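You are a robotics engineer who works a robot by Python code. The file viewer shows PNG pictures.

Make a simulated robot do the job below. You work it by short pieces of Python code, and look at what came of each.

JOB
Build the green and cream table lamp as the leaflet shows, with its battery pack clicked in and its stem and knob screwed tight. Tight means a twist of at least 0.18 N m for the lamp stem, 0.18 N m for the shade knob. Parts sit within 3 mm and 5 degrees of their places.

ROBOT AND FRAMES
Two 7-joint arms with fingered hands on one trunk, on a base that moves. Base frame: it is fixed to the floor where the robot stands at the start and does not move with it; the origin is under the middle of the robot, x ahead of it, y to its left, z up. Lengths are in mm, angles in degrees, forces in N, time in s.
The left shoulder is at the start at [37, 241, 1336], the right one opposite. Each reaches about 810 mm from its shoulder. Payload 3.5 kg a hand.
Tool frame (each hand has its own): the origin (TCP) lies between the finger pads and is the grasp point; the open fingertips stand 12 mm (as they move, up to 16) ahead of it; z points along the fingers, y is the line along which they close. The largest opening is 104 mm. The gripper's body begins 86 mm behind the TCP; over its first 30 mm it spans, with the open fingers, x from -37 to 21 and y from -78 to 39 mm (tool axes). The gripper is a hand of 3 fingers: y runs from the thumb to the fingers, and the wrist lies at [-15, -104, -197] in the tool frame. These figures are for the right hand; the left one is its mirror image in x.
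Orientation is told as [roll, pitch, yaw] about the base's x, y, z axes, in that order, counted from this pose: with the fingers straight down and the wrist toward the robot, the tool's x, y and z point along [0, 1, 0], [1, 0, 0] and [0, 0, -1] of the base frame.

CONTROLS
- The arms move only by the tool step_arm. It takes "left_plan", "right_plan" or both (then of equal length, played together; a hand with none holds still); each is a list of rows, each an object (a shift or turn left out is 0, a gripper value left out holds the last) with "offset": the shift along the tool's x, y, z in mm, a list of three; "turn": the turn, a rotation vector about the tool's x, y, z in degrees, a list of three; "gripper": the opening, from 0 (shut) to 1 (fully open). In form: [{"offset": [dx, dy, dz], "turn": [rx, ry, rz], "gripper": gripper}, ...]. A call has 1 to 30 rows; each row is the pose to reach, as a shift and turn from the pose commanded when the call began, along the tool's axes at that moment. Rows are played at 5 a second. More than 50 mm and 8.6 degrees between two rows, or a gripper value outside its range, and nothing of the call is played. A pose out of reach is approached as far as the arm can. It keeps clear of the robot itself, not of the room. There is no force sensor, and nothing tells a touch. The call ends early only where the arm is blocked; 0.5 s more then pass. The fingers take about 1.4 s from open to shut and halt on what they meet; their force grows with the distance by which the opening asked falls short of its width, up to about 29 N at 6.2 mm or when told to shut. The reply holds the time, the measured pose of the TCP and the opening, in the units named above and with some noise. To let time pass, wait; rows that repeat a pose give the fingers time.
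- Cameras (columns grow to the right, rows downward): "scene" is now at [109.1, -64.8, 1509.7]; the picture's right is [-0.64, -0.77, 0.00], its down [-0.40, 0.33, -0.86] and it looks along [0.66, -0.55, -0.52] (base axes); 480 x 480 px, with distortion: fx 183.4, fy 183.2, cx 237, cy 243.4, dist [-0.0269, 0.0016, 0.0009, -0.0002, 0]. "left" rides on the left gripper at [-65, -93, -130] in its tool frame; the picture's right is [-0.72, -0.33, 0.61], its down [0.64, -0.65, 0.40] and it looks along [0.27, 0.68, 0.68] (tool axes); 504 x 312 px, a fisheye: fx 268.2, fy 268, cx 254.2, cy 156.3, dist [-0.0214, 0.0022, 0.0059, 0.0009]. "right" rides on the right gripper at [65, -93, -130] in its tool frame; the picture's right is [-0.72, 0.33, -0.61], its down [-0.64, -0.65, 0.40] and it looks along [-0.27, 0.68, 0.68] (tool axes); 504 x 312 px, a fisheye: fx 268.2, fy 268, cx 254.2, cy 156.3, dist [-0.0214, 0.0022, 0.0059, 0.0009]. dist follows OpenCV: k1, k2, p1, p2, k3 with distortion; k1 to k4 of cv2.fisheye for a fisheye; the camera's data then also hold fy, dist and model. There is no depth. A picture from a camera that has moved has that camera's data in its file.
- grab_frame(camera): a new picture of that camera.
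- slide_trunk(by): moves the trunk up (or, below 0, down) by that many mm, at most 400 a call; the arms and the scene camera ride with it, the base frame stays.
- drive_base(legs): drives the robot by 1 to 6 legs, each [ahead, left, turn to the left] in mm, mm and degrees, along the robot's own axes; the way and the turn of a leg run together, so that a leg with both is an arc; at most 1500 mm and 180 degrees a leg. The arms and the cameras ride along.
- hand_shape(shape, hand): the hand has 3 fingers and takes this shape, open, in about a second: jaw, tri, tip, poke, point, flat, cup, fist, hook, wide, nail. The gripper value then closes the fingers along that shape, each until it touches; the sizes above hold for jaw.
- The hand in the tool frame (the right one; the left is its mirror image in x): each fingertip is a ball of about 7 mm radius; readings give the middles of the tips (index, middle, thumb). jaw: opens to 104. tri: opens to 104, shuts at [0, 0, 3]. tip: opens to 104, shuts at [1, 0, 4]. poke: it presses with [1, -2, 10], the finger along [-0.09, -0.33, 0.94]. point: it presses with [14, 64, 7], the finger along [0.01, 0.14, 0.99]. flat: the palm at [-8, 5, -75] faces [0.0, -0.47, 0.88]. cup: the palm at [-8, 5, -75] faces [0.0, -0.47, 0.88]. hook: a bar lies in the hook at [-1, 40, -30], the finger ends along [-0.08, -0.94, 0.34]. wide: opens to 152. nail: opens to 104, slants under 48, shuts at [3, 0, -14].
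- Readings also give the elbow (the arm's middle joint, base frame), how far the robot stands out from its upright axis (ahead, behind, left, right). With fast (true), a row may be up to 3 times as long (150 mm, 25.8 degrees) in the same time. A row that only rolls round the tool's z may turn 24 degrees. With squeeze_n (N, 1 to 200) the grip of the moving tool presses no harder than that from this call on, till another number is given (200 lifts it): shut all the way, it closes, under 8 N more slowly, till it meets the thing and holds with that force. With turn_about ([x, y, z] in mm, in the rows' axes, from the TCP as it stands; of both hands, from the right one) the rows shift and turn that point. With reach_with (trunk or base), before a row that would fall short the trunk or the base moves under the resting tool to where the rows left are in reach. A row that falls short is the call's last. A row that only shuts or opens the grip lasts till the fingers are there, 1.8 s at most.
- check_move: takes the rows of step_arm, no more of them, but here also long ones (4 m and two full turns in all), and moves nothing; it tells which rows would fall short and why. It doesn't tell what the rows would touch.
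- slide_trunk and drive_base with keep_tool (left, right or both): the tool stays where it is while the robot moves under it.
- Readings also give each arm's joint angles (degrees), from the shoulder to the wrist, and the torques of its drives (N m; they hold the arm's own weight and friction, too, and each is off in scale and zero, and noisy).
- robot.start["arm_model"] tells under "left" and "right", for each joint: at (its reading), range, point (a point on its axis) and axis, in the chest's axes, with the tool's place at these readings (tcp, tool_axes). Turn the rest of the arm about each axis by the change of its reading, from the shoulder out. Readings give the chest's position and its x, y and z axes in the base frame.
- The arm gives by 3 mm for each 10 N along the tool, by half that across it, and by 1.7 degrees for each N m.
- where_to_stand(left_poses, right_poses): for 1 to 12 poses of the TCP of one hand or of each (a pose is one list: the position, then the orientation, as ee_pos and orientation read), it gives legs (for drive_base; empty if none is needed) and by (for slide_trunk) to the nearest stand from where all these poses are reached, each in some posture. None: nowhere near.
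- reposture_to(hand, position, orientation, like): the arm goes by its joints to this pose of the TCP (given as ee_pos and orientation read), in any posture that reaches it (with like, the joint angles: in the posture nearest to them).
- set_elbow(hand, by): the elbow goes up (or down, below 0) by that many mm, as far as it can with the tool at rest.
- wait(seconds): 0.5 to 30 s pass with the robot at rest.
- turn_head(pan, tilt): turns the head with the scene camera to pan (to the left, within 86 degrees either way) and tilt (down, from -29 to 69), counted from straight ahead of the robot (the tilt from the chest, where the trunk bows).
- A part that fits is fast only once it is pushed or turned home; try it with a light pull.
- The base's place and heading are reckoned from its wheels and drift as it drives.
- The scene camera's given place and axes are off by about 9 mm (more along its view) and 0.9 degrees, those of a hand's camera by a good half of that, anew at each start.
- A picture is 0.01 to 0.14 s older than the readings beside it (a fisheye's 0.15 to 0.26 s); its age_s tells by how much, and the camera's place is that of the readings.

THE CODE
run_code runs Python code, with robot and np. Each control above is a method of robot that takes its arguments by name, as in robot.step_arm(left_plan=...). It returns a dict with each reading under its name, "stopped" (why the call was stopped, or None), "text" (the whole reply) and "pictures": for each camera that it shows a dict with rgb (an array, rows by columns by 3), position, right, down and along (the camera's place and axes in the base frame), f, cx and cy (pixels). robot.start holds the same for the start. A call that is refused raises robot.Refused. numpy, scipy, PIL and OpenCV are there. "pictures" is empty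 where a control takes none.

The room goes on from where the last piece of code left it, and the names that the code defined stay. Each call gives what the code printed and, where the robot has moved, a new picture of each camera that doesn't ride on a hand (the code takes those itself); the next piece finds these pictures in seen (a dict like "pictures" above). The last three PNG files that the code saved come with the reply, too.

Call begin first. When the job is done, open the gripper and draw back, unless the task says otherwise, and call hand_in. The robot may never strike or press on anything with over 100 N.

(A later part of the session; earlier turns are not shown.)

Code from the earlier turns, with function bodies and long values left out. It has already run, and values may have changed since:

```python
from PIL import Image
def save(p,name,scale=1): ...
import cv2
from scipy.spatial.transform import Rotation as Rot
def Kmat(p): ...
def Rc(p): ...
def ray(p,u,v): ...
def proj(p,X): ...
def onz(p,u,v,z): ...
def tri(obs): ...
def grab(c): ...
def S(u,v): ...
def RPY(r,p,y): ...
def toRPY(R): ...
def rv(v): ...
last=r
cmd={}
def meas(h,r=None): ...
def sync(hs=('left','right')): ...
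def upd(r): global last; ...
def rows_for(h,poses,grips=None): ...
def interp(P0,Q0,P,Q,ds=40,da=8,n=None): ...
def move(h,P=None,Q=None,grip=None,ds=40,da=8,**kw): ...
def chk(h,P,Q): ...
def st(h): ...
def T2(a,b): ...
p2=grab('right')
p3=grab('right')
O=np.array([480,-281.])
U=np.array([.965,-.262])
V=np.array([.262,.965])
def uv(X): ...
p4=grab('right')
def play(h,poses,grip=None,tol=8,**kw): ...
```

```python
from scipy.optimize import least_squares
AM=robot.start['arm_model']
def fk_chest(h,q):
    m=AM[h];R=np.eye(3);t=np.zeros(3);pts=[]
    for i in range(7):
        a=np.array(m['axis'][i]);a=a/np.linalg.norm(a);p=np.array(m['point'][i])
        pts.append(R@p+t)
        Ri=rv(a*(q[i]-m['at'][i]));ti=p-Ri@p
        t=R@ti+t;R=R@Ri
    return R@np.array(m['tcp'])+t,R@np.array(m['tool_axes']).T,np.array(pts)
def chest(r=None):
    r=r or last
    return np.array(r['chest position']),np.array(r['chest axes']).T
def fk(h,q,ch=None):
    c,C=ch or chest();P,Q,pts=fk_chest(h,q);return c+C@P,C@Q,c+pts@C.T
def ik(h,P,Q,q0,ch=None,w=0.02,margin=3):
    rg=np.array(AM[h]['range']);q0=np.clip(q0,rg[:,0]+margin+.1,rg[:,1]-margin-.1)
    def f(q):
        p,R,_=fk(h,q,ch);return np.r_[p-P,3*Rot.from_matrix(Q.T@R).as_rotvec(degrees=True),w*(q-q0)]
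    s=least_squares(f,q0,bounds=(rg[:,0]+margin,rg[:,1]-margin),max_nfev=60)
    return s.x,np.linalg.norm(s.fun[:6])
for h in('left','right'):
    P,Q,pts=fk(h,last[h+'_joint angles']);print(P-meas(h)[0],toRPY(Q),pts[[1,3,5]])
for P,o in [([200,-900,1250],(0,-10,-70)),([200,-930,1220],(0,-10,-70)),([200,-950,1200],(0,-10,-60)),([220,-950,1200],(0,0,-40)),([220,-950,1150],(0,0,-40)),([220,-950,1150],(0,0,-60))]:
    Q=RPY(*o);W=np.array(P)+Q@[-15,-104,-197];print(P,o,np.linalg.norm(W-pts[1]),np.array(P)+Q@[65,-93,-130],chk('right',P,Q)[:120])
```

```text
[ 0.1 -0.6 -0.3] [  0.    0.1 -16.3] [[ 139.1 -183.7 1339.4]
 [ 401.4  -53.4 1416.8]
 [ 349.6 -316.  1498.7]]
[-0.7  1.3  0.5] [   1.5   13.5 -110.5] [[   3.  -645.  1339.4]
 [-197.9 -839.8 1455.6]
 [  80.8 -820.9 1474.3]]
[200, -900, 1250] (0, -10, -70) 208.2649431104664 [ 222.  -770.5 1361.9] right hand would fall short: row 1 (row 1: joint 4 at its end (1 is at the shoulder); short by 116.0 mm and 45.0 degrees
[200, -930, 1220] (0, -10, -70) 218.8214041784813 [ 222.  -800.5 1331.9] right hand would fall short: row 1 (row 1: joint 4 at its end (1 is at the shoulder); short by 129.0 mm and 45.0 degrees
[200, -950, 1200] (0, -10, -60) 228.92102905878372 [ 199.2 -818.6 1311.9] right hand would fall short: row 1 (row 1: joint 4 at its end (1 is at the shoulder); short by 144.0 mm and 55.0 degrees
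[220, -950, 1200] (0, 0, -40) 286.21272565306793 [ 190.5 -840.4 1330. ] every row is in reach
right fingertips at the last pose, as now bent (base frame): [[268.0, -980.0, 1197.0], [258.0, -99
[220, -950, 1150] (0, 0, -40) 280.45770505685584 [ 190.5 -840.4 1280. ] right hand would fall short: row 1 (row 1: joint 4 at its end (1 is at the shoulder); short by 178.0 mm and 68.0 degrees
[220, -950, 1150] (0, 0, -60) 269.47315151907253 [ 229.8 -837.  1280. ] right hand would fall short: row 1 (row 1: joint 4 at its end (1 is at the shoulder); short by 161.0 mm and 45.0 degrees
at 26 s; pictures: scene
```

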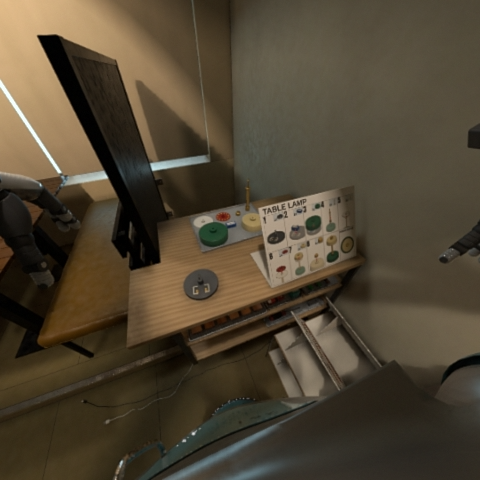

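```python
def chkpath(h,way):
    r=robot.check_move(**{h+'_plan':rows_for(h,[(np.array(P,float),Q) for P,Q in way])}); return r['text'].split('\n')[0]
def path(h,way,grip=None,ds=40,da=8,check=True,**kw):
    if check:
        t=chkpath(h,way)
        if not t.startswith('every row'): raise RuntimeError(t)
    P0,Q0=cmd[h];ps=[]
    for P,Q in way:
        P=np.array(P,float);ps+=interp(P0,Q0,P,Q,ds,da);P0,Q0=P,Q
    return play(h,ps,grip,**kw)
path('right',[([130,-980,1220],RPY(0,5,-90)),([170,-1010,1170],RPY(0,0,-50)),([170,-1000,1110],RPY(0,-10,-35))])
st('right');robot.wait(seconds=.5)
L1=grab('right');save(L1,'a.png',3)
```

```text
right pos [ 170.4 -999.9 1108.8] rpy [  0.  -10.3 -34.9] open 103.5 q [ 65.1 123.9 -88.  130.3  43.4 -26.9  59.3] elbow [-190.2, -865.3, 1406.3] t 29.1
at 30 s; pictures: scene, a.png
```

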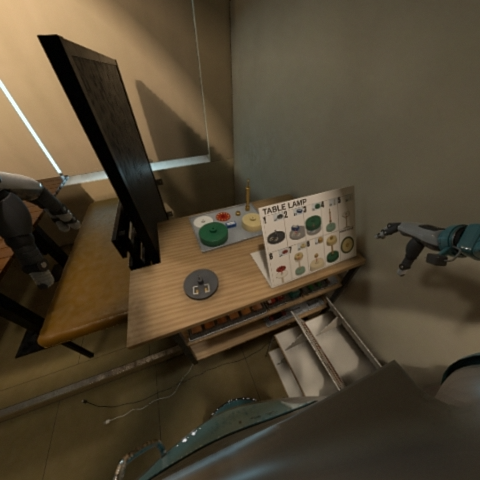

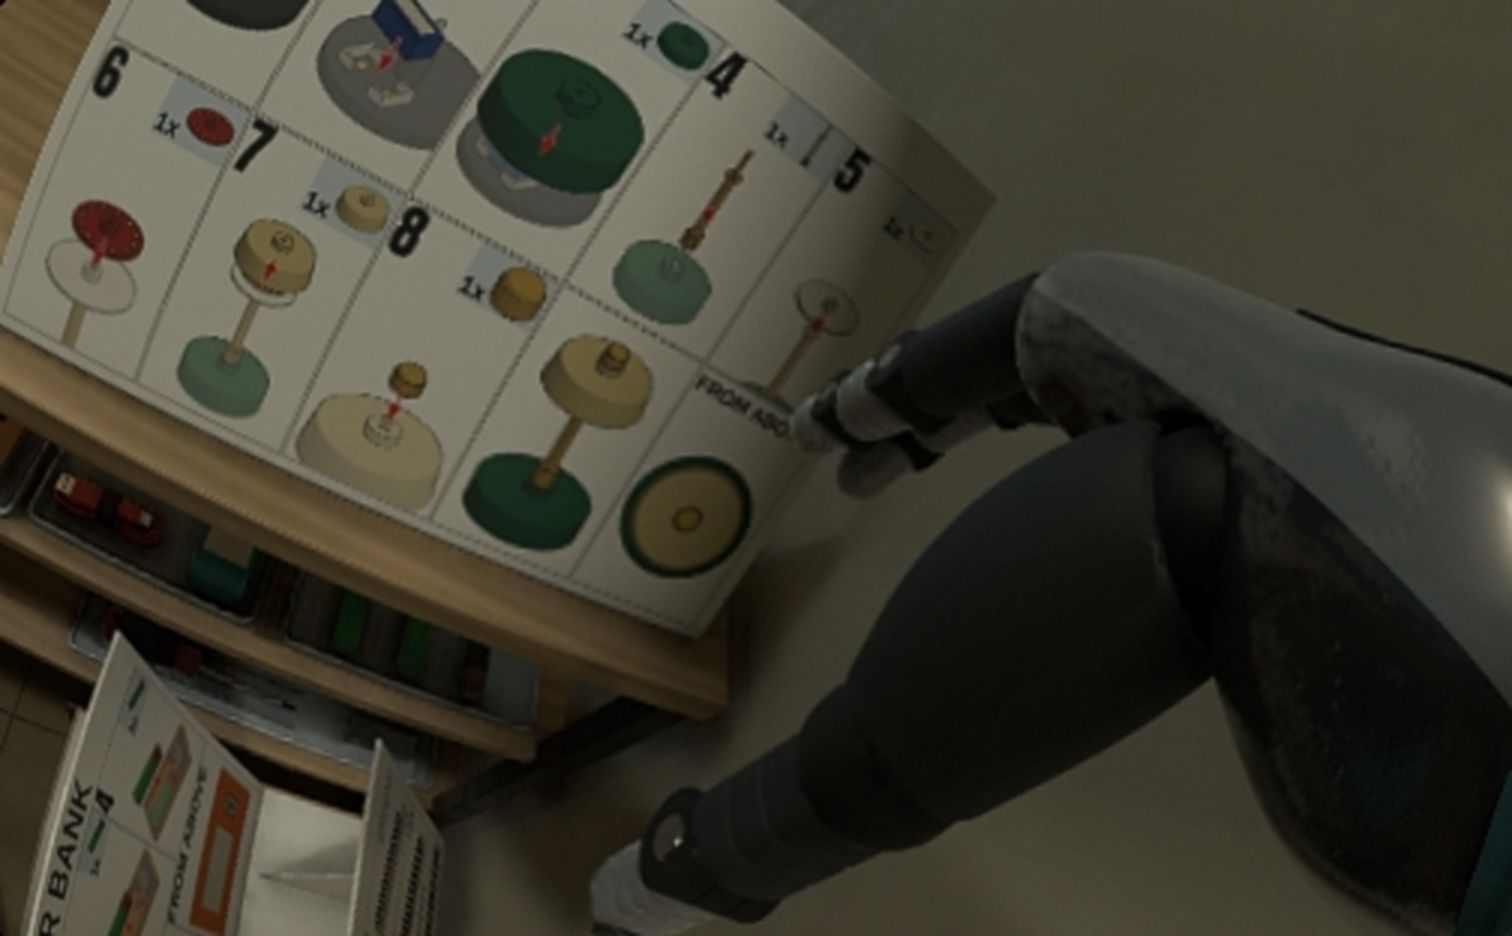

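```python
def grabn(c,n=4):
    ps=[grab(c) for _ in range(n)]
    p=dict(ps[-1]);p['rgb']=np.mean([q['rgb'].astype(np.float32) for q in ps],0)
    for k in('position','right','down','along'): p[k]=np.mean([q[k] for q in ps],0)
    u_,_,vt=np.linalg.svd(Rc(p));R=u_@vt
    p['right'],p['down'],p['along']=R.T
    return p
def tone(a,gain=1.0,gamma=0.8):
    return (255*np.clip(a.astype(np.float32)*gain/255,0,1)**gamma).astype(np.uint8)
def save(p,name,scale=1,gain=1.,gamma=1.):
    im=Image.fromarray(tone(p['rgb'],gain,gamma))
    if scale!=1: im=im.resize((int(im.width*scale),int(im.height*scale)),Image.LANCZOS)
    im.save(name)
def vview(p,X,fov=40,size=900,up=(0,0,1),gain=1.3,gamma=.8):
    a=np.array(X,float)-p['position'];a/=np.linalg.norm(a);r_=np.cross(a,up);r_/=np.linalg.norm(r_);d=np.cross(a,r_)
    f=size/2/np.tan(np.radians(fov/2));g=np.arange(size)-(size-1)/2;uu,vv=np.meshgrid(g,g)
    P=p['position']+100*(a+uu[...,None]/f*r_+vv[...,None]/f*d)
    m=proj(p,P.reshape(-1,3)).reshape(size,size,2).astype(np.float32)
    img=cv2.remap(p['rgb'].astype(np.float32),m[...,0],m[...,1],cv2.INTER_CUBIC)
    return dict(rgb=tone(img,gain,gamma),position=p['position'],right=r_,down=d,along=a,f=f,fy=f,cx=(size-1)/2,cy=(size-1)/2,dist=np.zeros(5),model='radial')
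L1=grabn('right');save(vview(L1,[320,-980,1030],70,1100),'a.png')
path('right',[([215,-930,1150],RPY(0,-15,-10))])
st('right');robot.wait(seconds=.5)
L2=grabn('right');save(L2,'c.png',2);save(vview(L2,[370,-860,1080],60,1100),'b.png')
```

```text
right pos [ 216.2 -928.9 1150. ] rpy [  0.  -14.9 -10.1] open 103.5 q [ 42.7 127.9 -69.4 134.2  59.3  -4.2  39.7] elbow [-162.1, -860.9, 1468.1] t 30.8
at 31 s; pictures: scene, a.png, c.png, b.png
```

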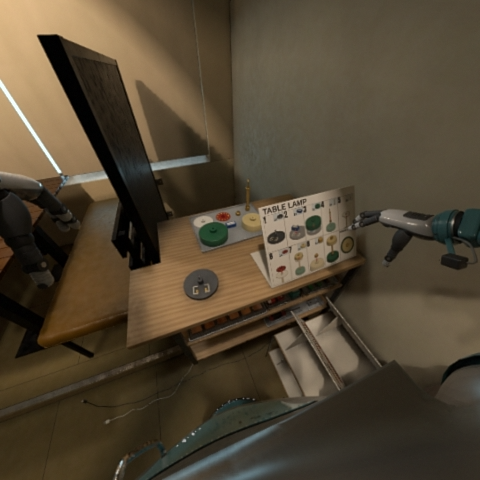

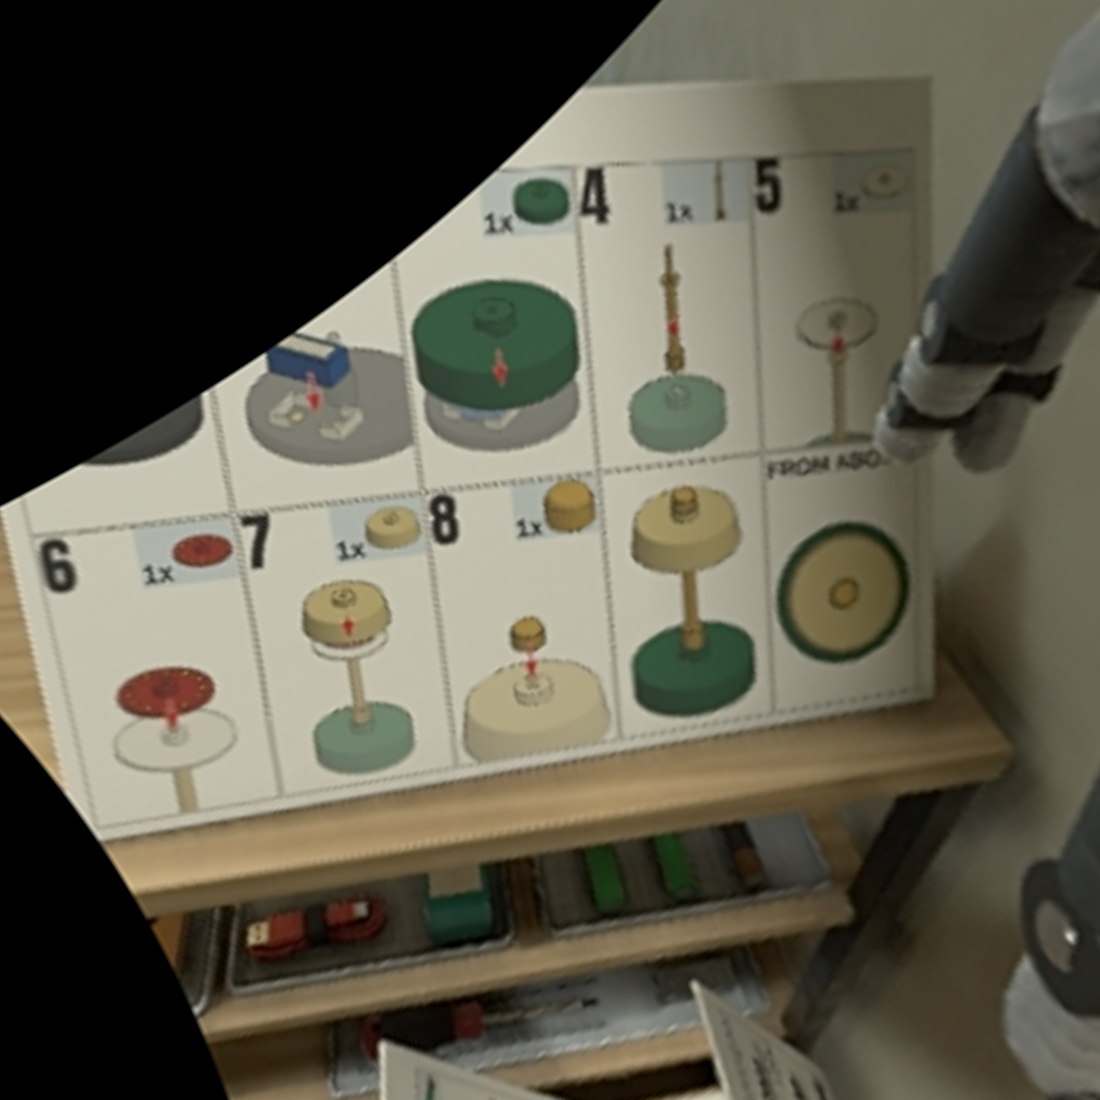

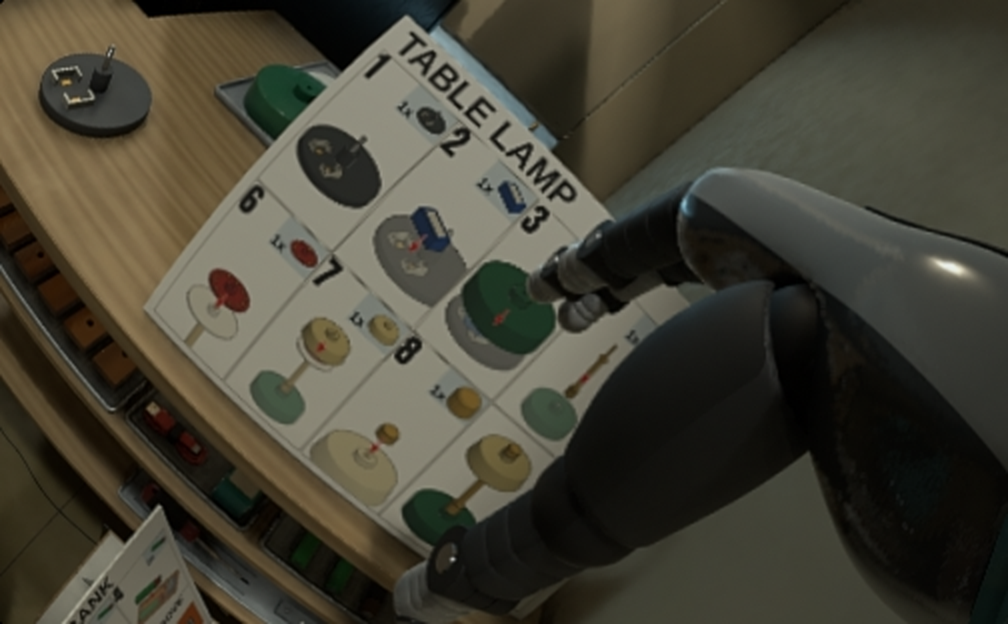

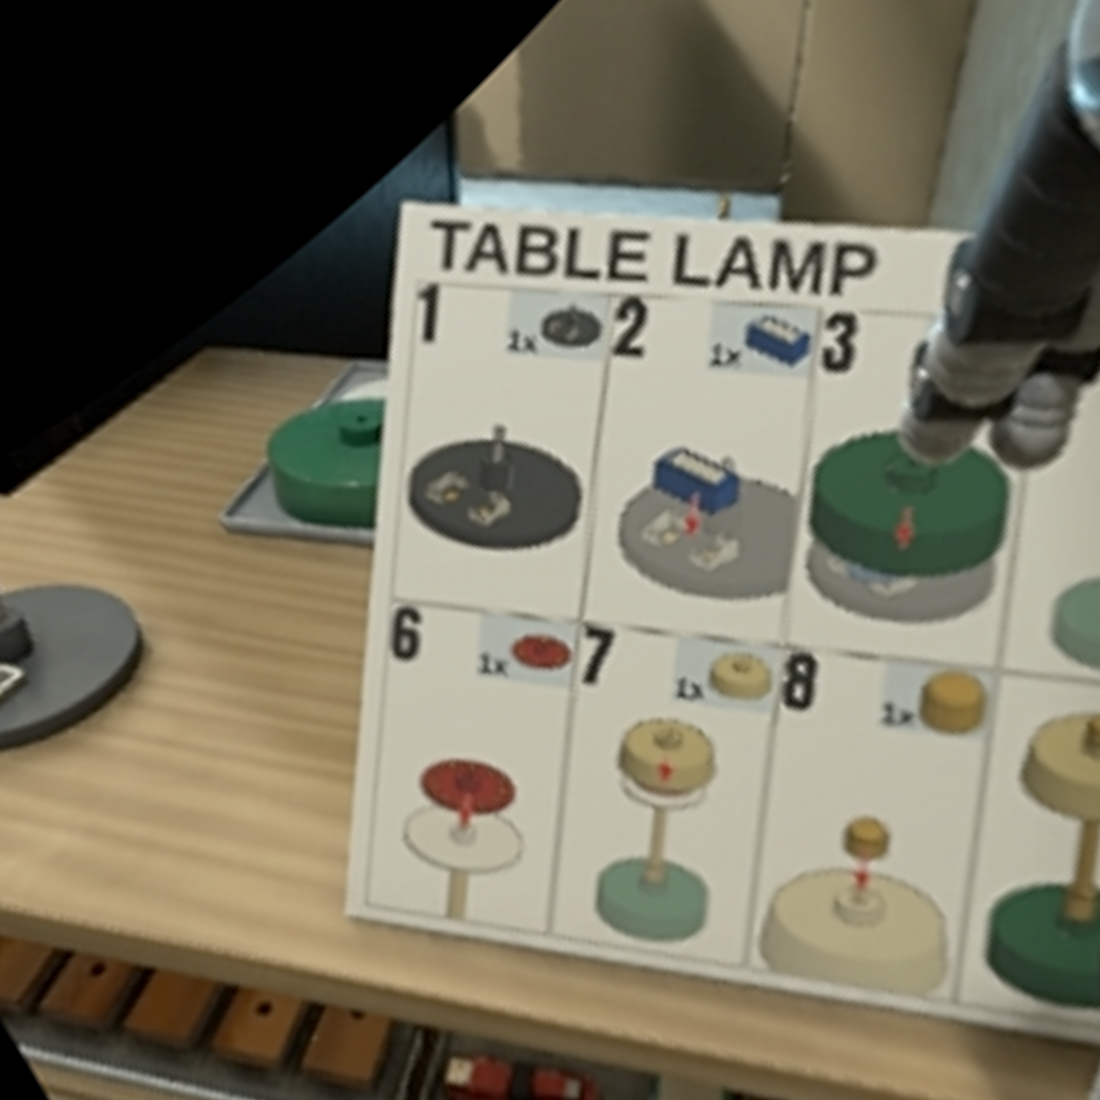

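```python
va=vview(L1,[320,-980,1030],70,1100);vb=vview(L2,[370,-860,1080],60,1100)
for n,a,b in [('6',(59,567),(405,635)),('8',(443,520),(799,683)),('knobarrow',(532,667),(861,880)),('arr3',(500,375),(905,530)),('arr2',(314,402),(692,523)),('BL',(101,838),(347,913))]:
    print(n,*tri([(va,*a),(vb,*b)]))
```

```text
6 [ 419.5 -803.8 1009. ] [array([-0.6,  2.1]), array([ 1. , -1.9])]
8 [ 364.7 -952.1 1021.6] [array([-0.7,  2. ]), array([ 1.3, -2. ])]
knobarrow [ 329.2 -975.4  954.4] [array([-0.7,  3.1]), array([ 1.6, -3.5])]
arr3 [ 392.  -992.1 1067.8] [array([ 0.7, -1.4]), array([-1.1,  1.4])]
arr2 [ 409.3 -917.  1063.9] [array([ 0., -0.]), array([-0.,  0.])]
BL [ 422.7 -759.1  827.6] [array([-0.6,  3.5]), array([ 1.3, -3.5])]
at 31 s; pictures: none, as the robot has not moved
```

```python
move('right',grip=0.05)
path('right',[([265,-965,1080],RPY(0,-5,-32))])
st('right');robot.wait(seconds=.5)
L3=grabn('right',8);save(L3,'c.png',2);save(vview(L3,[400,-895,1085],42,1100),'b.png')
```

```text
right pos [ 264.5 -960.  1080.8] rpy [  0.2  -5.  -32.4] open 5.1 q [ 58.9 102.7 -76.6 126.8  43.6 -43.7  65.2] elbow [-106.7, -926.5, 1365.7] t 35.0
at 35 s; pictures: scene, c.png, b.png
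```

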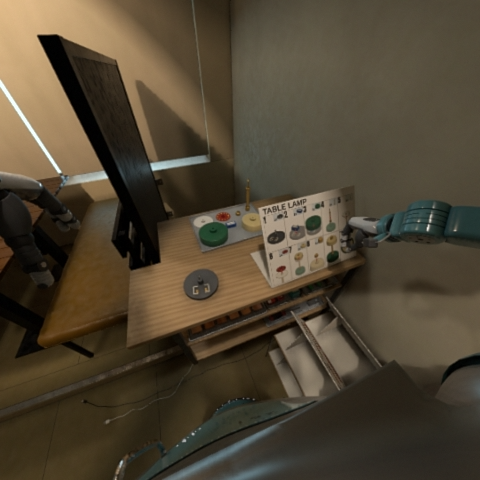

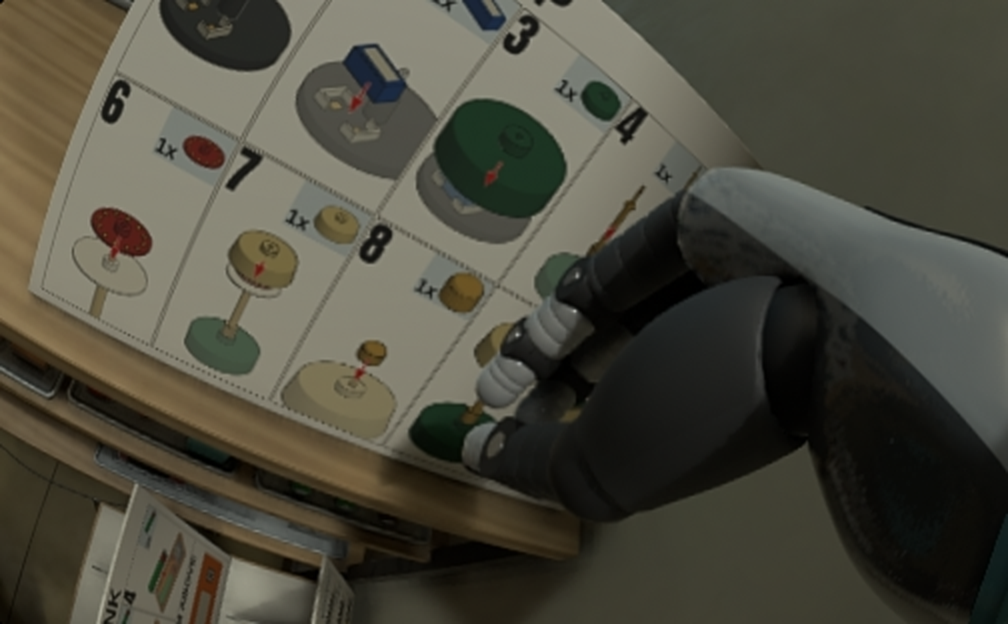

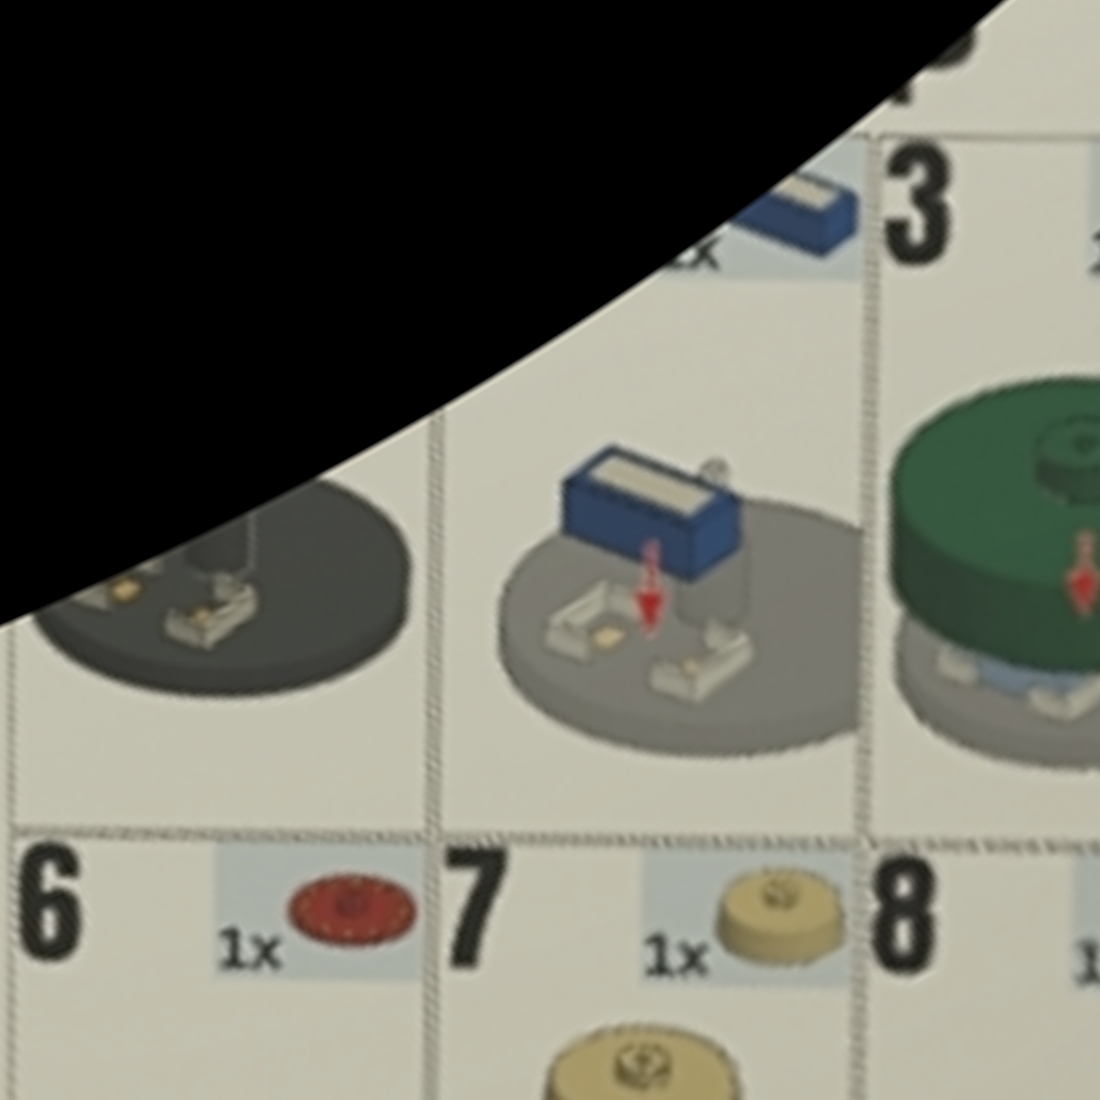

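```python
path('right',[([230,-955,1130],RPY(0,-5,-32)),([250,-950,1260],RPY(0,0,-30)),([380,-800,1280],RPY(0,0,-20)),([480,-660,1230],RPY(0,0,-16))])
st('right');robot.wait(seconds=.5)
p=grabn('right');save(p,'a.png',2,1.2,.8)
```

```text
right pos [ 478.6 -658.  1230.8] rpy [ -0.2   0.  -16.1] open 5.1 q [  85.    31.2  -62.4  109.8   54.7 -102.1   65. ] elbow [226.7, -849.0, 1310.6] t 39.1
at 40 s; pictures: scene, a.png
```

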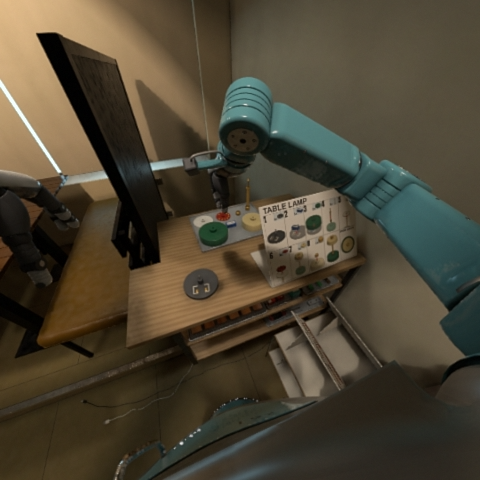

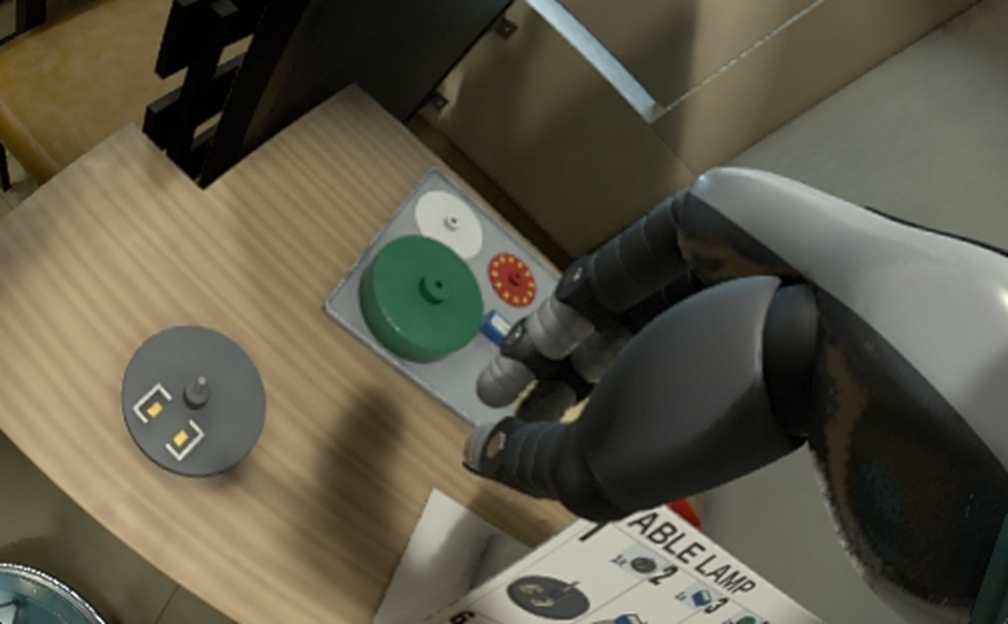

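```python
move('right',grip=1)
v1=grabn('right')
path('right',[([560,-800,1290],RPY(0,0,-45))])
st('right');robot.wait(seconds=.5)
v2=grabn('right');save(v2,'b.png',2,1.2,.8)
save(v1,'a.png',2,1.2,.8)
```

```text
right pos [ 559.1 -797.1 1293.4] rpy [  0.    0.2 -44.9] open 95.3 q [  95.7   26.1  -63.5   71.9   47.5 -102.4   60.7] elbow [243.4, -827.1, 1367.2] t 47.1
at 48 s; pictures: scene, b.png, a.png
```

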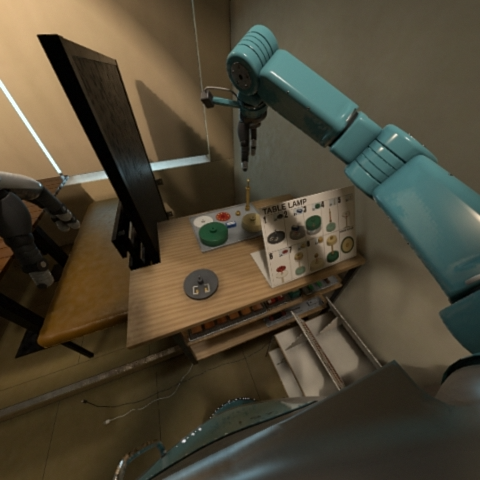

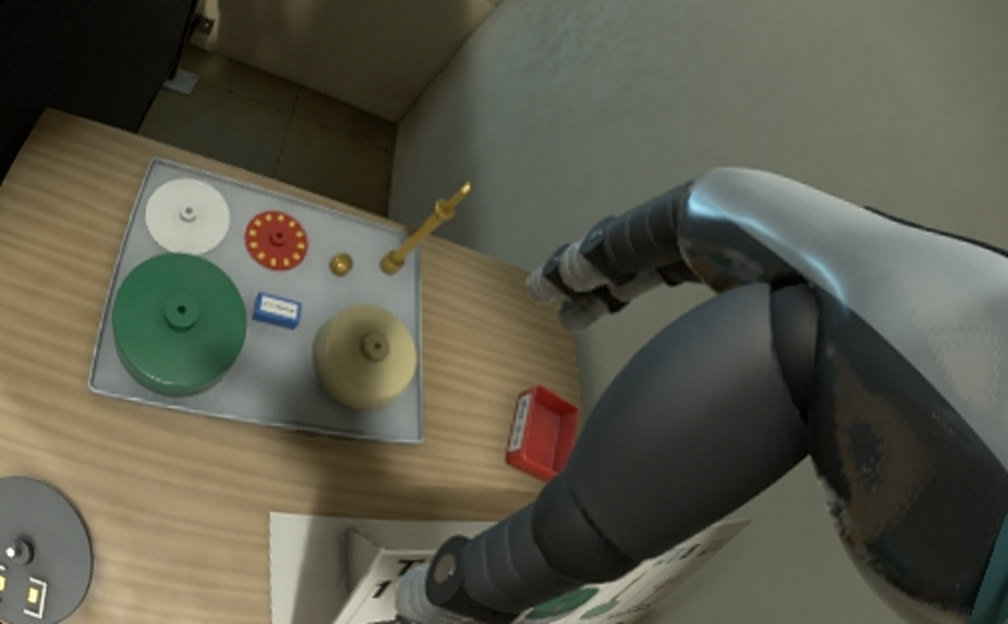

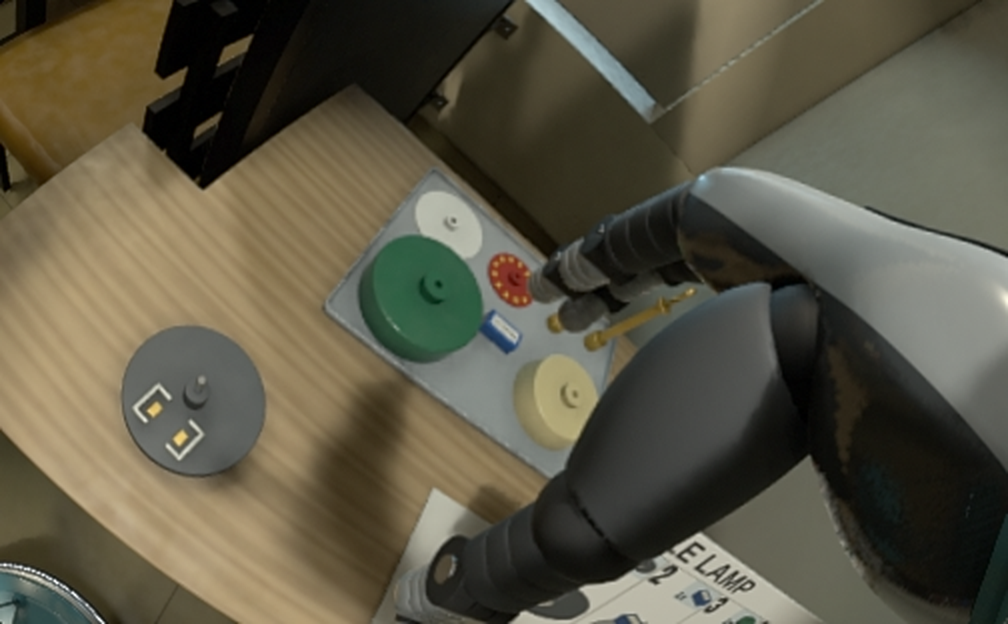

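```python
r=upd(robot.wait(seconds=.5));print(r['text'])
pts={}
for n,a,b in [('contactR',(181,438),(34,595)),('stud',(203,379),(10,552)),('greenhole',(438,284),(181,309)),('white',(452,221),(189,212)),('red',(516,277),(279,236)),('cream',(574,394),(377,345)),('stemtop',(694,291),(468,184)),('stemfoot',(592,342),(389,266)),('bat',(503,328),(279,307)),('trayFL',(325,308),(89,388)),('trayBL',(435,169),(154,157)),('tableBL',(355,85),(48,109)),('leafbase',(432,488),(271,513))]:
    X,e=tri([(v1,a[0]/2-.25,a[1]/2-.25),(v2,b[0]/2-.25,b[1]/2-.25)]);pts[n]=X;print(n,X,uv(X),e)
for n,a in dict(notch=(202,188),notch2=(135,123),front=(0,430),front2=(235,623)).items():
    X=onz(v1,a[0]/2,a[1]/2,895);print(n,X,uv(X))
```

```text
clock: 50.9
left_ee_pos: [445.1, -359.0, 1301.6]
left_orientation: [0.0, 0.0, -16.4]
left_opening: 103.5
left_shape: jaw
left_fingertips: [[-7.3, 57.9, 3.3], [11.3, 59.2, 4.0], [0.4, -58.8, 2.3]]
left_joint angles: [110.3, 46.3, -72.0, 130.6, 82.3, -101.4, 81.5]
left_joint torques: [8.47, -1.81, 6.74, -0.53, -0.61, 0.07, 0.25]
left_elbow: [401.7, -54.0, 1413.3]
right_ee_pos: [558.8, -797.4, 1293.1]
right_orientation: [0.1, -0.1, -44.9]
right_opening: 95.3
right_shape: jaw
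right_fingertips: [[5.8, 58.5, 3.0], [-11.6, 58.5, 3.9], [0.4, -58.5, 0.1]]
right_joint angles: [95.6, 26.2, -63.5, 72.3, 47.4, -102.3, 60.8]
right_joint torques: [16.35, 0.56, 5.08, 1.52, -0.39, 0.21, -0.03]
right_elbow: [240.6, -831.0, 1367.8]
trunk travel left (down, up): [-434.0, 320.0]
robot x, y, heading: [38.8, -405.6, -16.2]
stands out: [678.0, 240.0, 508.0, 428.0]
chest position: [51.6, -408.0, 1338.9]
chest axes: [[0.9581, -0.2826, -0.0459], [0.2829, 0.9592, 0.0], [0.044, -0.013, 0.9989]]
head pan, tilt: [-20.1, 44.9]
contactR [ 510.7 -571.7  895.6] [ 105.8 -272.4  895.6] [array([0.1, 0.2]), array([-0.1, -0.1])]
stud [ 547.9 -570.7  954.8] [ 141.4 -261.8  954.8] [array([-0., -0.]), array([0., 0.])]
greenhole [ 752.6 -751.8  944.6] [ 386.4 -382.9  944.6] [array([-0.1, -0.1]), array([0.1, 0.1])]
white [ 892.2 -768.6  901.3] [ 525.5 -362.6  901.3] [array([0.1, 0.3]), array([-0.2, -0.2])]
red [ 867.4 -880.9  898.5] [ 531.  -477.4  898.5] [array([0., 0.]), array([-0., -0.])]
cream [ 714.4 -967.3  931. ] [ 406.  -600.9  931. ] [array([-0.2, -0.2]), array([0.3, 0.2])]
stemtop [  834.4 -1029.4  1078.5] [ 538.1 -629.4 1078.5] [array([-0.5, -0.9]), array([0.9, 0.8])]
stemfoot [  830.7 -1023.8   902.6] [ 533.  -624.9  902.6] [array([-0., -0.]), array([0., 0.])]
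bat [ 772.5 -867.5  906. ] [ 436.  -489.4  906. ] [array([0.1, 0.2]), array([-0.2, -0.2])]
trayFL [ 693.8 -655.5  895.8] [ 304.4 -305.4  895.8] [array([-0.2, -0.5]), array([0.4, 0.4])]
trayBL [ 968.  -723.2  899.1] [ 586.8 -298.8  899.1] [array([-0.2, -0.5]), array([0.3, 0.4])]
tableBL [1042.3 -568.6  891.9] [ 618.  -130.2  891.9] [array([0.1, 0.3]), array([-0.2, -0.3])]
leafbase [ 559.2 -825.   881.8] [ 219.  -504.2  881.8] [array([0.2, 0.3]), array([-0.3, -0.2])]
notch [ 752.4 -481.1  895. ] [ 315.3 -121.7  895. ]
notch2 [ 784.4 -368.7  895. ] [316.8  -4.9 895. ]
front [ 444.7 -420.8  895. ] [   2.5 -144.2  895. ]
front2 [ 375.8 -658.8  895. ] [  -1.6 -391.9  895. ]
at 51 s; pictures: scene
```

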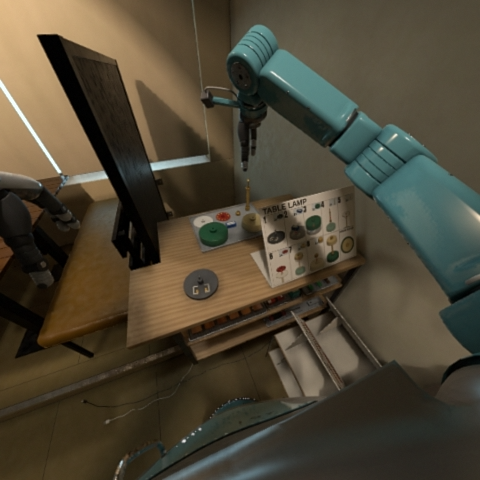

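```python
sync()
path('right',[([500,-640,1290],RPY(0,0,-16))])
def chinfo():
    c,C=chest();x,y,hd=last['robot x, y, heading'];d=rv([0,0,-hd])@(c-[x,y,0]);print('chest rel',d,'tilt',np.degrees(np.arcsin(-C[2,0])),'travel',last['trunk travel left (down, up)'],'stands',last['stands out'])
chinfo()
for by in(-60,-60):
    upd(robot.slide_trunk(by=by));chinfo();st('right');st('left')
sync()
def W(u,v,z): return np.r_[O+u*U+v*V,z]
ps=[list(W(*a))+[0,0,yw] for a,yw in [((533,-625,1050),-30),((531,-560,900),-30),((525,-363,900),-15),((406,-601,930),-30),((141,-262,1150),0),((141,-262,900),0)]]
print(robot.where_to_stand(right_poses=[[float(x) for x in p] for p in ps])['text'])
```

```text
chest rel [  14.1    1.8 1336.8] tilt 2.6766864315706678 travel [-434.0, 320.0] stands [587.0, 240.0, 508.0, 415.0]
chest rel [  24.6    1.1 1279.4] tilt 4.347189782007345 travel [-374.0, 380.0] stands [588.0, 240.0, 494.0, 385.0]
right pos [ 500.7 -639.4 1227.5] rpy [  0.2   0.2 -16.2] open 95.3 q [  84.7   18.4  -47.7  101.8   47.4 -115.2   56.1] elbow [273.8, -803.3, 1245.9] t 55.9
left pos [ 444.  -359.3 1241.5] rpy [  0.    0.  -16.4] open 103.5 q [  97.9   41.   -54.5  132.5   78.6 -114.9   81.2] elbow [435.8, -83.9, 1308.4] t 55.9
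chest rel [  39.8    1.1 1219.7] tilt 6.615160872784492 travel [-314.0, 440.0] stands [587.0, 240.0, 497.0, 394.0]
right pos [ 500.3 -639.  1168.8] rpy [  0.2   0.2 -16.2] open 95.3 q [  88.3   20.3  -49.8  105.2   50.8 -115.4   60.1] elbow [282.7, -815.0, 1195.2] t 57.3
left pos [ 444.5 -357.5 1181.5] rpy [  0.   -0.1 -16.4] open 103.5 q [ 101.4   41.6  -54.5  135.1   81.2 -115.3   84.1] elbow [444.3, -81.5, 1254.8] t 57.3
legs: [[150.0, -75.0, 0.0], [0.0, 0.0, 30.0]]
by: 0.0
at 57 s; pictures: scene
```

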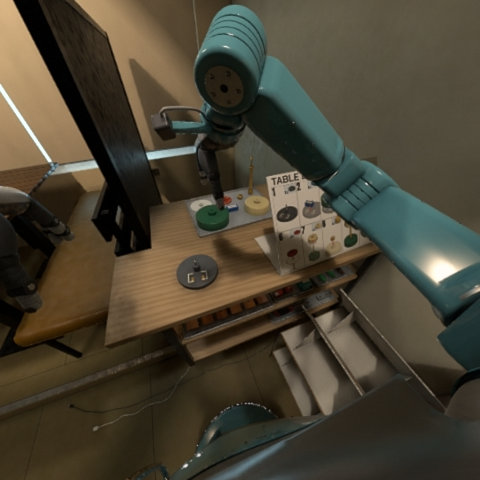

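```python
upd(robot.slide_trunk(by=120));chinfo();sync()
def drive_to(u,v,hd,**kw):
    x,y,h0=last['robot x, y, heading'];d=rv([0,0,-h0])@(W(u,v,0)-[x,y,0])
    legs=[]
    if np.hypot(*d[:2])>3: legs.append([float(d[0]),float(d[1]),0.])
    if abs(hd-h0)>.5: legs.append([0.,0.,float(hd-h0)])
    r=upd(robot.drive_base(legs=legs,**kw));x,y,h0=r['robot x, y, heading'];print('base at',uv(np.array([x,y,0])),h0);sync()
drive_to(-255,-165,-30)
st('right');st('left');chinfo()
```

```text
chest rel [  14.4    0.7 1338.5] tilt 2.630800597839618 travel [-434.0, 320.0] stands [589.0, 240.0, 492.0, 377.0]
base at [-258.5 -167.8    0. ] -30.6
right pos [ 577.2 -717.3 1285.9] rpy [  0.1   0.3 -30.6] open 95.3 q [  81.2   16.5  -45.4   99.3   43.8 -115.2   52.6] elbow [312.5, -802.2, 1297.1] t 64.1
left pos [ 595.4 -431.2 1302.4] rpy [  0.    0.  -30.9] open 103.5 q [  94.2   40.3  -53.8  130.6   76.  -115.1   78.7] elbow [642.3, -157.6, 1365.0] t 64.1
chest rel [  16.4    2.3 1339.8] tilt 2.6078583159954527 travel [-434.0, 320.0] stands [588.0, 240.0, 491.0, 377.0]
at 64 s; pictures: scene
```

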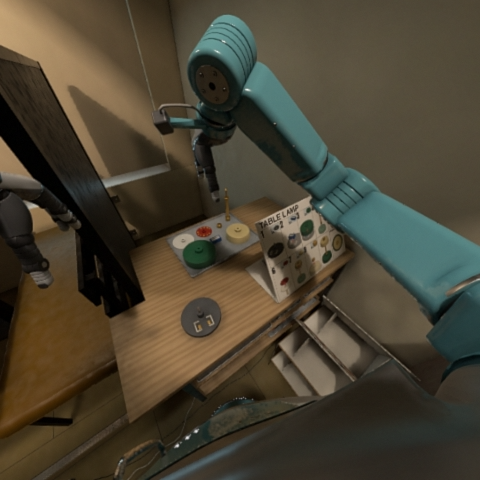

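```python
CAM={'right':dict(t=np.array([65,-93,-130.])),'left':dict(t=np.array([-65,-93,-130.]))}
# nominal mounts from readings
for h in('left','right'):
    Rs=[];ts=[]
    for i in range(6):
        r=robot.wait(seconds=.5) if i==0 else r
        g=robot.grab_frame(camera=h);p=g['pictures'][h]
        if i==0: print(g.keys())
        P,Q=meas(h,r);Rs.append(Q.T@Rc(p));ts.append(Q.T@(p['position']-P))
    print(h,np.mean(ts,0),np.std(ts,0));print(np.round(np.mean(Rs,0).T,4).tolist(),np.std(Rs,0).max())
rr=[robot.wait(seconds=.5) for i in range(6)]
for r in rr: print(r['right_ee_pos'],r['right_orientation'],r['right_joint torques'],r['right_joint angles'])
for i in range(4):
    p=grab('right');print(p['position'].tolist(),p['along'].tolist())
```

```text
dict_keys(['stopped', 'text', 'taken', 'pictures'])
left [ -65.9  -93.  -127.9] [0. 0. 0.]
[[-0.7193, -0.3265, 0.6133], [0.6404, -0.6539, 0.403], [0.2695, 0.6826, 0.6793]] 3.197819097177756e-05
dict_keys(['stopped', 'text', 'taken', 'pictures'])
right [  65.2  -93.4 -132.7] [0. 0. 0.]
[[-0.7189, 0.326, -0.614], [-0.6412, -0.6519, 0.4046], [-0.2684, 0.6846, 0.6777]] 4.709092952271698e-05
[577.2, -717.4, 1285.9] [0.1, 0.3, -30.7] [14.76, 0.48, 4.78, 1.72, -0.31, 0.26, -0.02] [81.3, 16.5, -45.4, 99.2, 43.8, -115.2, 52.6]
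[577.2, -717.4, 1285.9] [0.1, 0.3, -30.7] [14.8, 0.53, 4.93, 1.74, -0.31, 0.26, -0.02] [81.3, 16.5, -45.4, 99.2, 43.8, -115.2, 52.6]
[577.2, -717.4, 1285.9] [0.1, 0.3, -30.7] [14.66, 0.45, 4.86, 1.75, -0.31, 0.28, -0.02] [81.3, 16.5, -45.4, 99.2, 43.8, -115.2, 52.6]
[577.2, -717.4, 1285.9] [0.1, 0.3, -30.7] [14.88, 0.46, 4.77, 1.79, -0.3, 0.26, -0.03] [81.3, 16.5, -45.4, 99.2, 43.8, -115.2, 52.6]
[577.2, -717.4, 1285.9] [0.1, 0.3, -30.7] [14.75, 0.52, 4.79, 1.62, -0.31, 0.26, -0.04] [81.3, 16.5, -45.4, 99.2, 43.8, -115.2, 52.6]
[577.2, -717.4, 1285.9] [0.1, 0.3, -30.7] [14.71, 0.46, 4.86, 1.61, -0.3, 0.28, -0.03] [81.3, 16.5, -45.4, 99.2, 43.8, -115.2, 52.6]
[530.7, -614.2, 1419.2] [0.4491, -0.5775, -0.6817]
[530.7, -614.2, 1419.2] [0.4492, -0.5775, -0.6817]
[530.7, -614.2, 1419.2] [0.4491, -0.5775, -0.6817]
[530.7, -614.2, 1419.2] [0.4491, -0.5775, -0.6817]
at 74 s; pictures: scene
```

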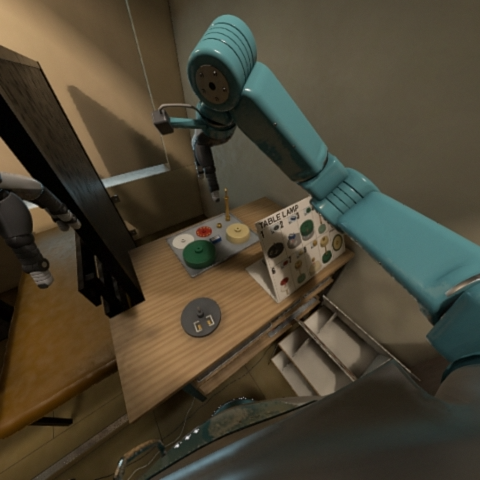

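```python
RN={'right':np.array([[-0.72,0.33,-0.61],[-0.64,-0.65,0.40],[-0.27,0.68,0.68]]).T,'left':np.array([[-0.72,-0.33,0.61],[0.64,-0.65,0.40],[0.27,0.68,0.68]]).T}
for h in RN:
    u_,_,vt=np.linalg.svd(RN[h]);RN[h]=u_@vt
def camof(h,P,Q):
    R=Q@RN[h]
    return dict(position=P+Q@CAM[h]['t'],right=R[:,0],down=R[:,1],along=R[:,2],f=268.2,fy=268.,cx=254.2,cy=156.3,dist=np.array([-0.0214,0.0022,0.0059,0.0009]),model='fisheye')
def viewpose(h,X,Q,px,dist):
    c=camof(h,np.zeros(3),Q);d=ray(c,*px);return np.array(X)-d*dist-c['position']
def shot(h,n=3,settle=.5):
    r=upd(robot.wait(seconds=settle)) if settle else last
    p=grabn(h,n);p['hand']=h;p['cmd']=cmd[h];p['tcp']=meas(h,r);p['q']=np.array(r[h+'_joint angles']);p['chest']=chest(r);p['tips']=np.array(r[h+'_fingertips']);p['open']=r[h+'_opening'];p['tau']=np.array(r[h+'_joint torques'])
    return p
Xc=np.array([512,-560,895.])
planR=[]
for o,px,d in [((0,0,-30),(150,220),330),((0,15,-30),(90,120),280),((0,25,-15),(200,150),260),((0,10,0),(220,260),290),((0,20,20),(120,200),280),((-15,20,20),(230,80),280),((10,30,0),(330,50),290),((0,30,-40),(230,60),280),((0,20,-60),(100,200),280),((10,20,-60),(200,240),280),((15,10,-30),(60,240),240),((-10,25,-20),(80,60),230),((0,20,-15),(170,200),220)]:
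    Q=RPY(*o);P=viewpose('right',Xc,Q,px,d);planR.append((P,Q))
    print(o,uv(P),'cam',uv(P+Q@CAM['right']['t']),'wrist',uv(P+Q@[-15,-104,-197]),np.linalg.norm(P+Q@[-15,-104,-197]-fk('right',last['right_joint angles'])[2][1]).round())
print(chkpath('right',planR))
```

```text
(0, 0, -30) [  79.9 -281.7 1073.4] cam [   6.6 -195.  1203.4] wrist [ -24.4 -269.6 1270.4] 305.0
(0, 15, -30) [  65.5 -399.1 1007.8] cam [  27.8 -321.9 1157.4] wrist [  13.8 -400.9 1225. ] 323.0
(0, 25, -15) [  74.1 -299.2  989.6] cam [  44.5 -234.3 1146.7] wrist [  63.1 -314.2 1212.1] 385.0
(0, 10, 0) [ 105.9 -207.9 1011.4] cam [  22.3 -163.3 1155.6] wrist [  44.  -240.3 1223.5] 389.0
(0, 20, 20) [ 182.2 -289.8 1021. ] cam [ 109.7 -261.4 1174.9] wrist [ 166.1 -319.6 1241.7] 472.0
(-15, 20, 20) [  45.4 -363.7  988. ] cam [ -51.2 -313.8 1122. ] wrist [  -1.2 -351.9 1206. ] 321.0
(10, 30, 0) [ -69.9 -310.3  942. ] cam [ -91.2 -273.1 1109.1] wrist [ -51.6 -356.1 1159.7] 301.0
(0, 30, -40) [ -28.2 -283.6  985.7] cam [ -15.  -218.1 1144.8] wrist [ -26.8 -300.8 1208.3] 311.0
(0, 20, -60) [  87.1 -364.  1019.7] cam [ 102.4 -287.6 1173.7] wrist [  55.  -353.2 1240.4] 361.0
(10, 20, -60) [ 125.3 -282.8 1009.1] cam [ 126.4 -225.4 1171.8] wrist [  67.9 -294.8 1224.5] 390.0
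(15, 10, -30) [ 159.9 -394.3  961.8] cam [ 102.7 -349.  1118.2] wrist [  75.5 -439.7 1163.5] 405.0
(-10, 25, -20) [  95.3 -418.7  966.4] cam [  67.7 -329.5 1111.5] wrist [  85.8 -398.4 1188.5] 403.0
(0, 20, -15) [ 124.7 -296.7  958. ] cam [  81.6 -231.8 1111.9] wrist [  94.4 -311.8 1178.6] 425.0
every row is in reach
at 76 s; pictures: scene
```

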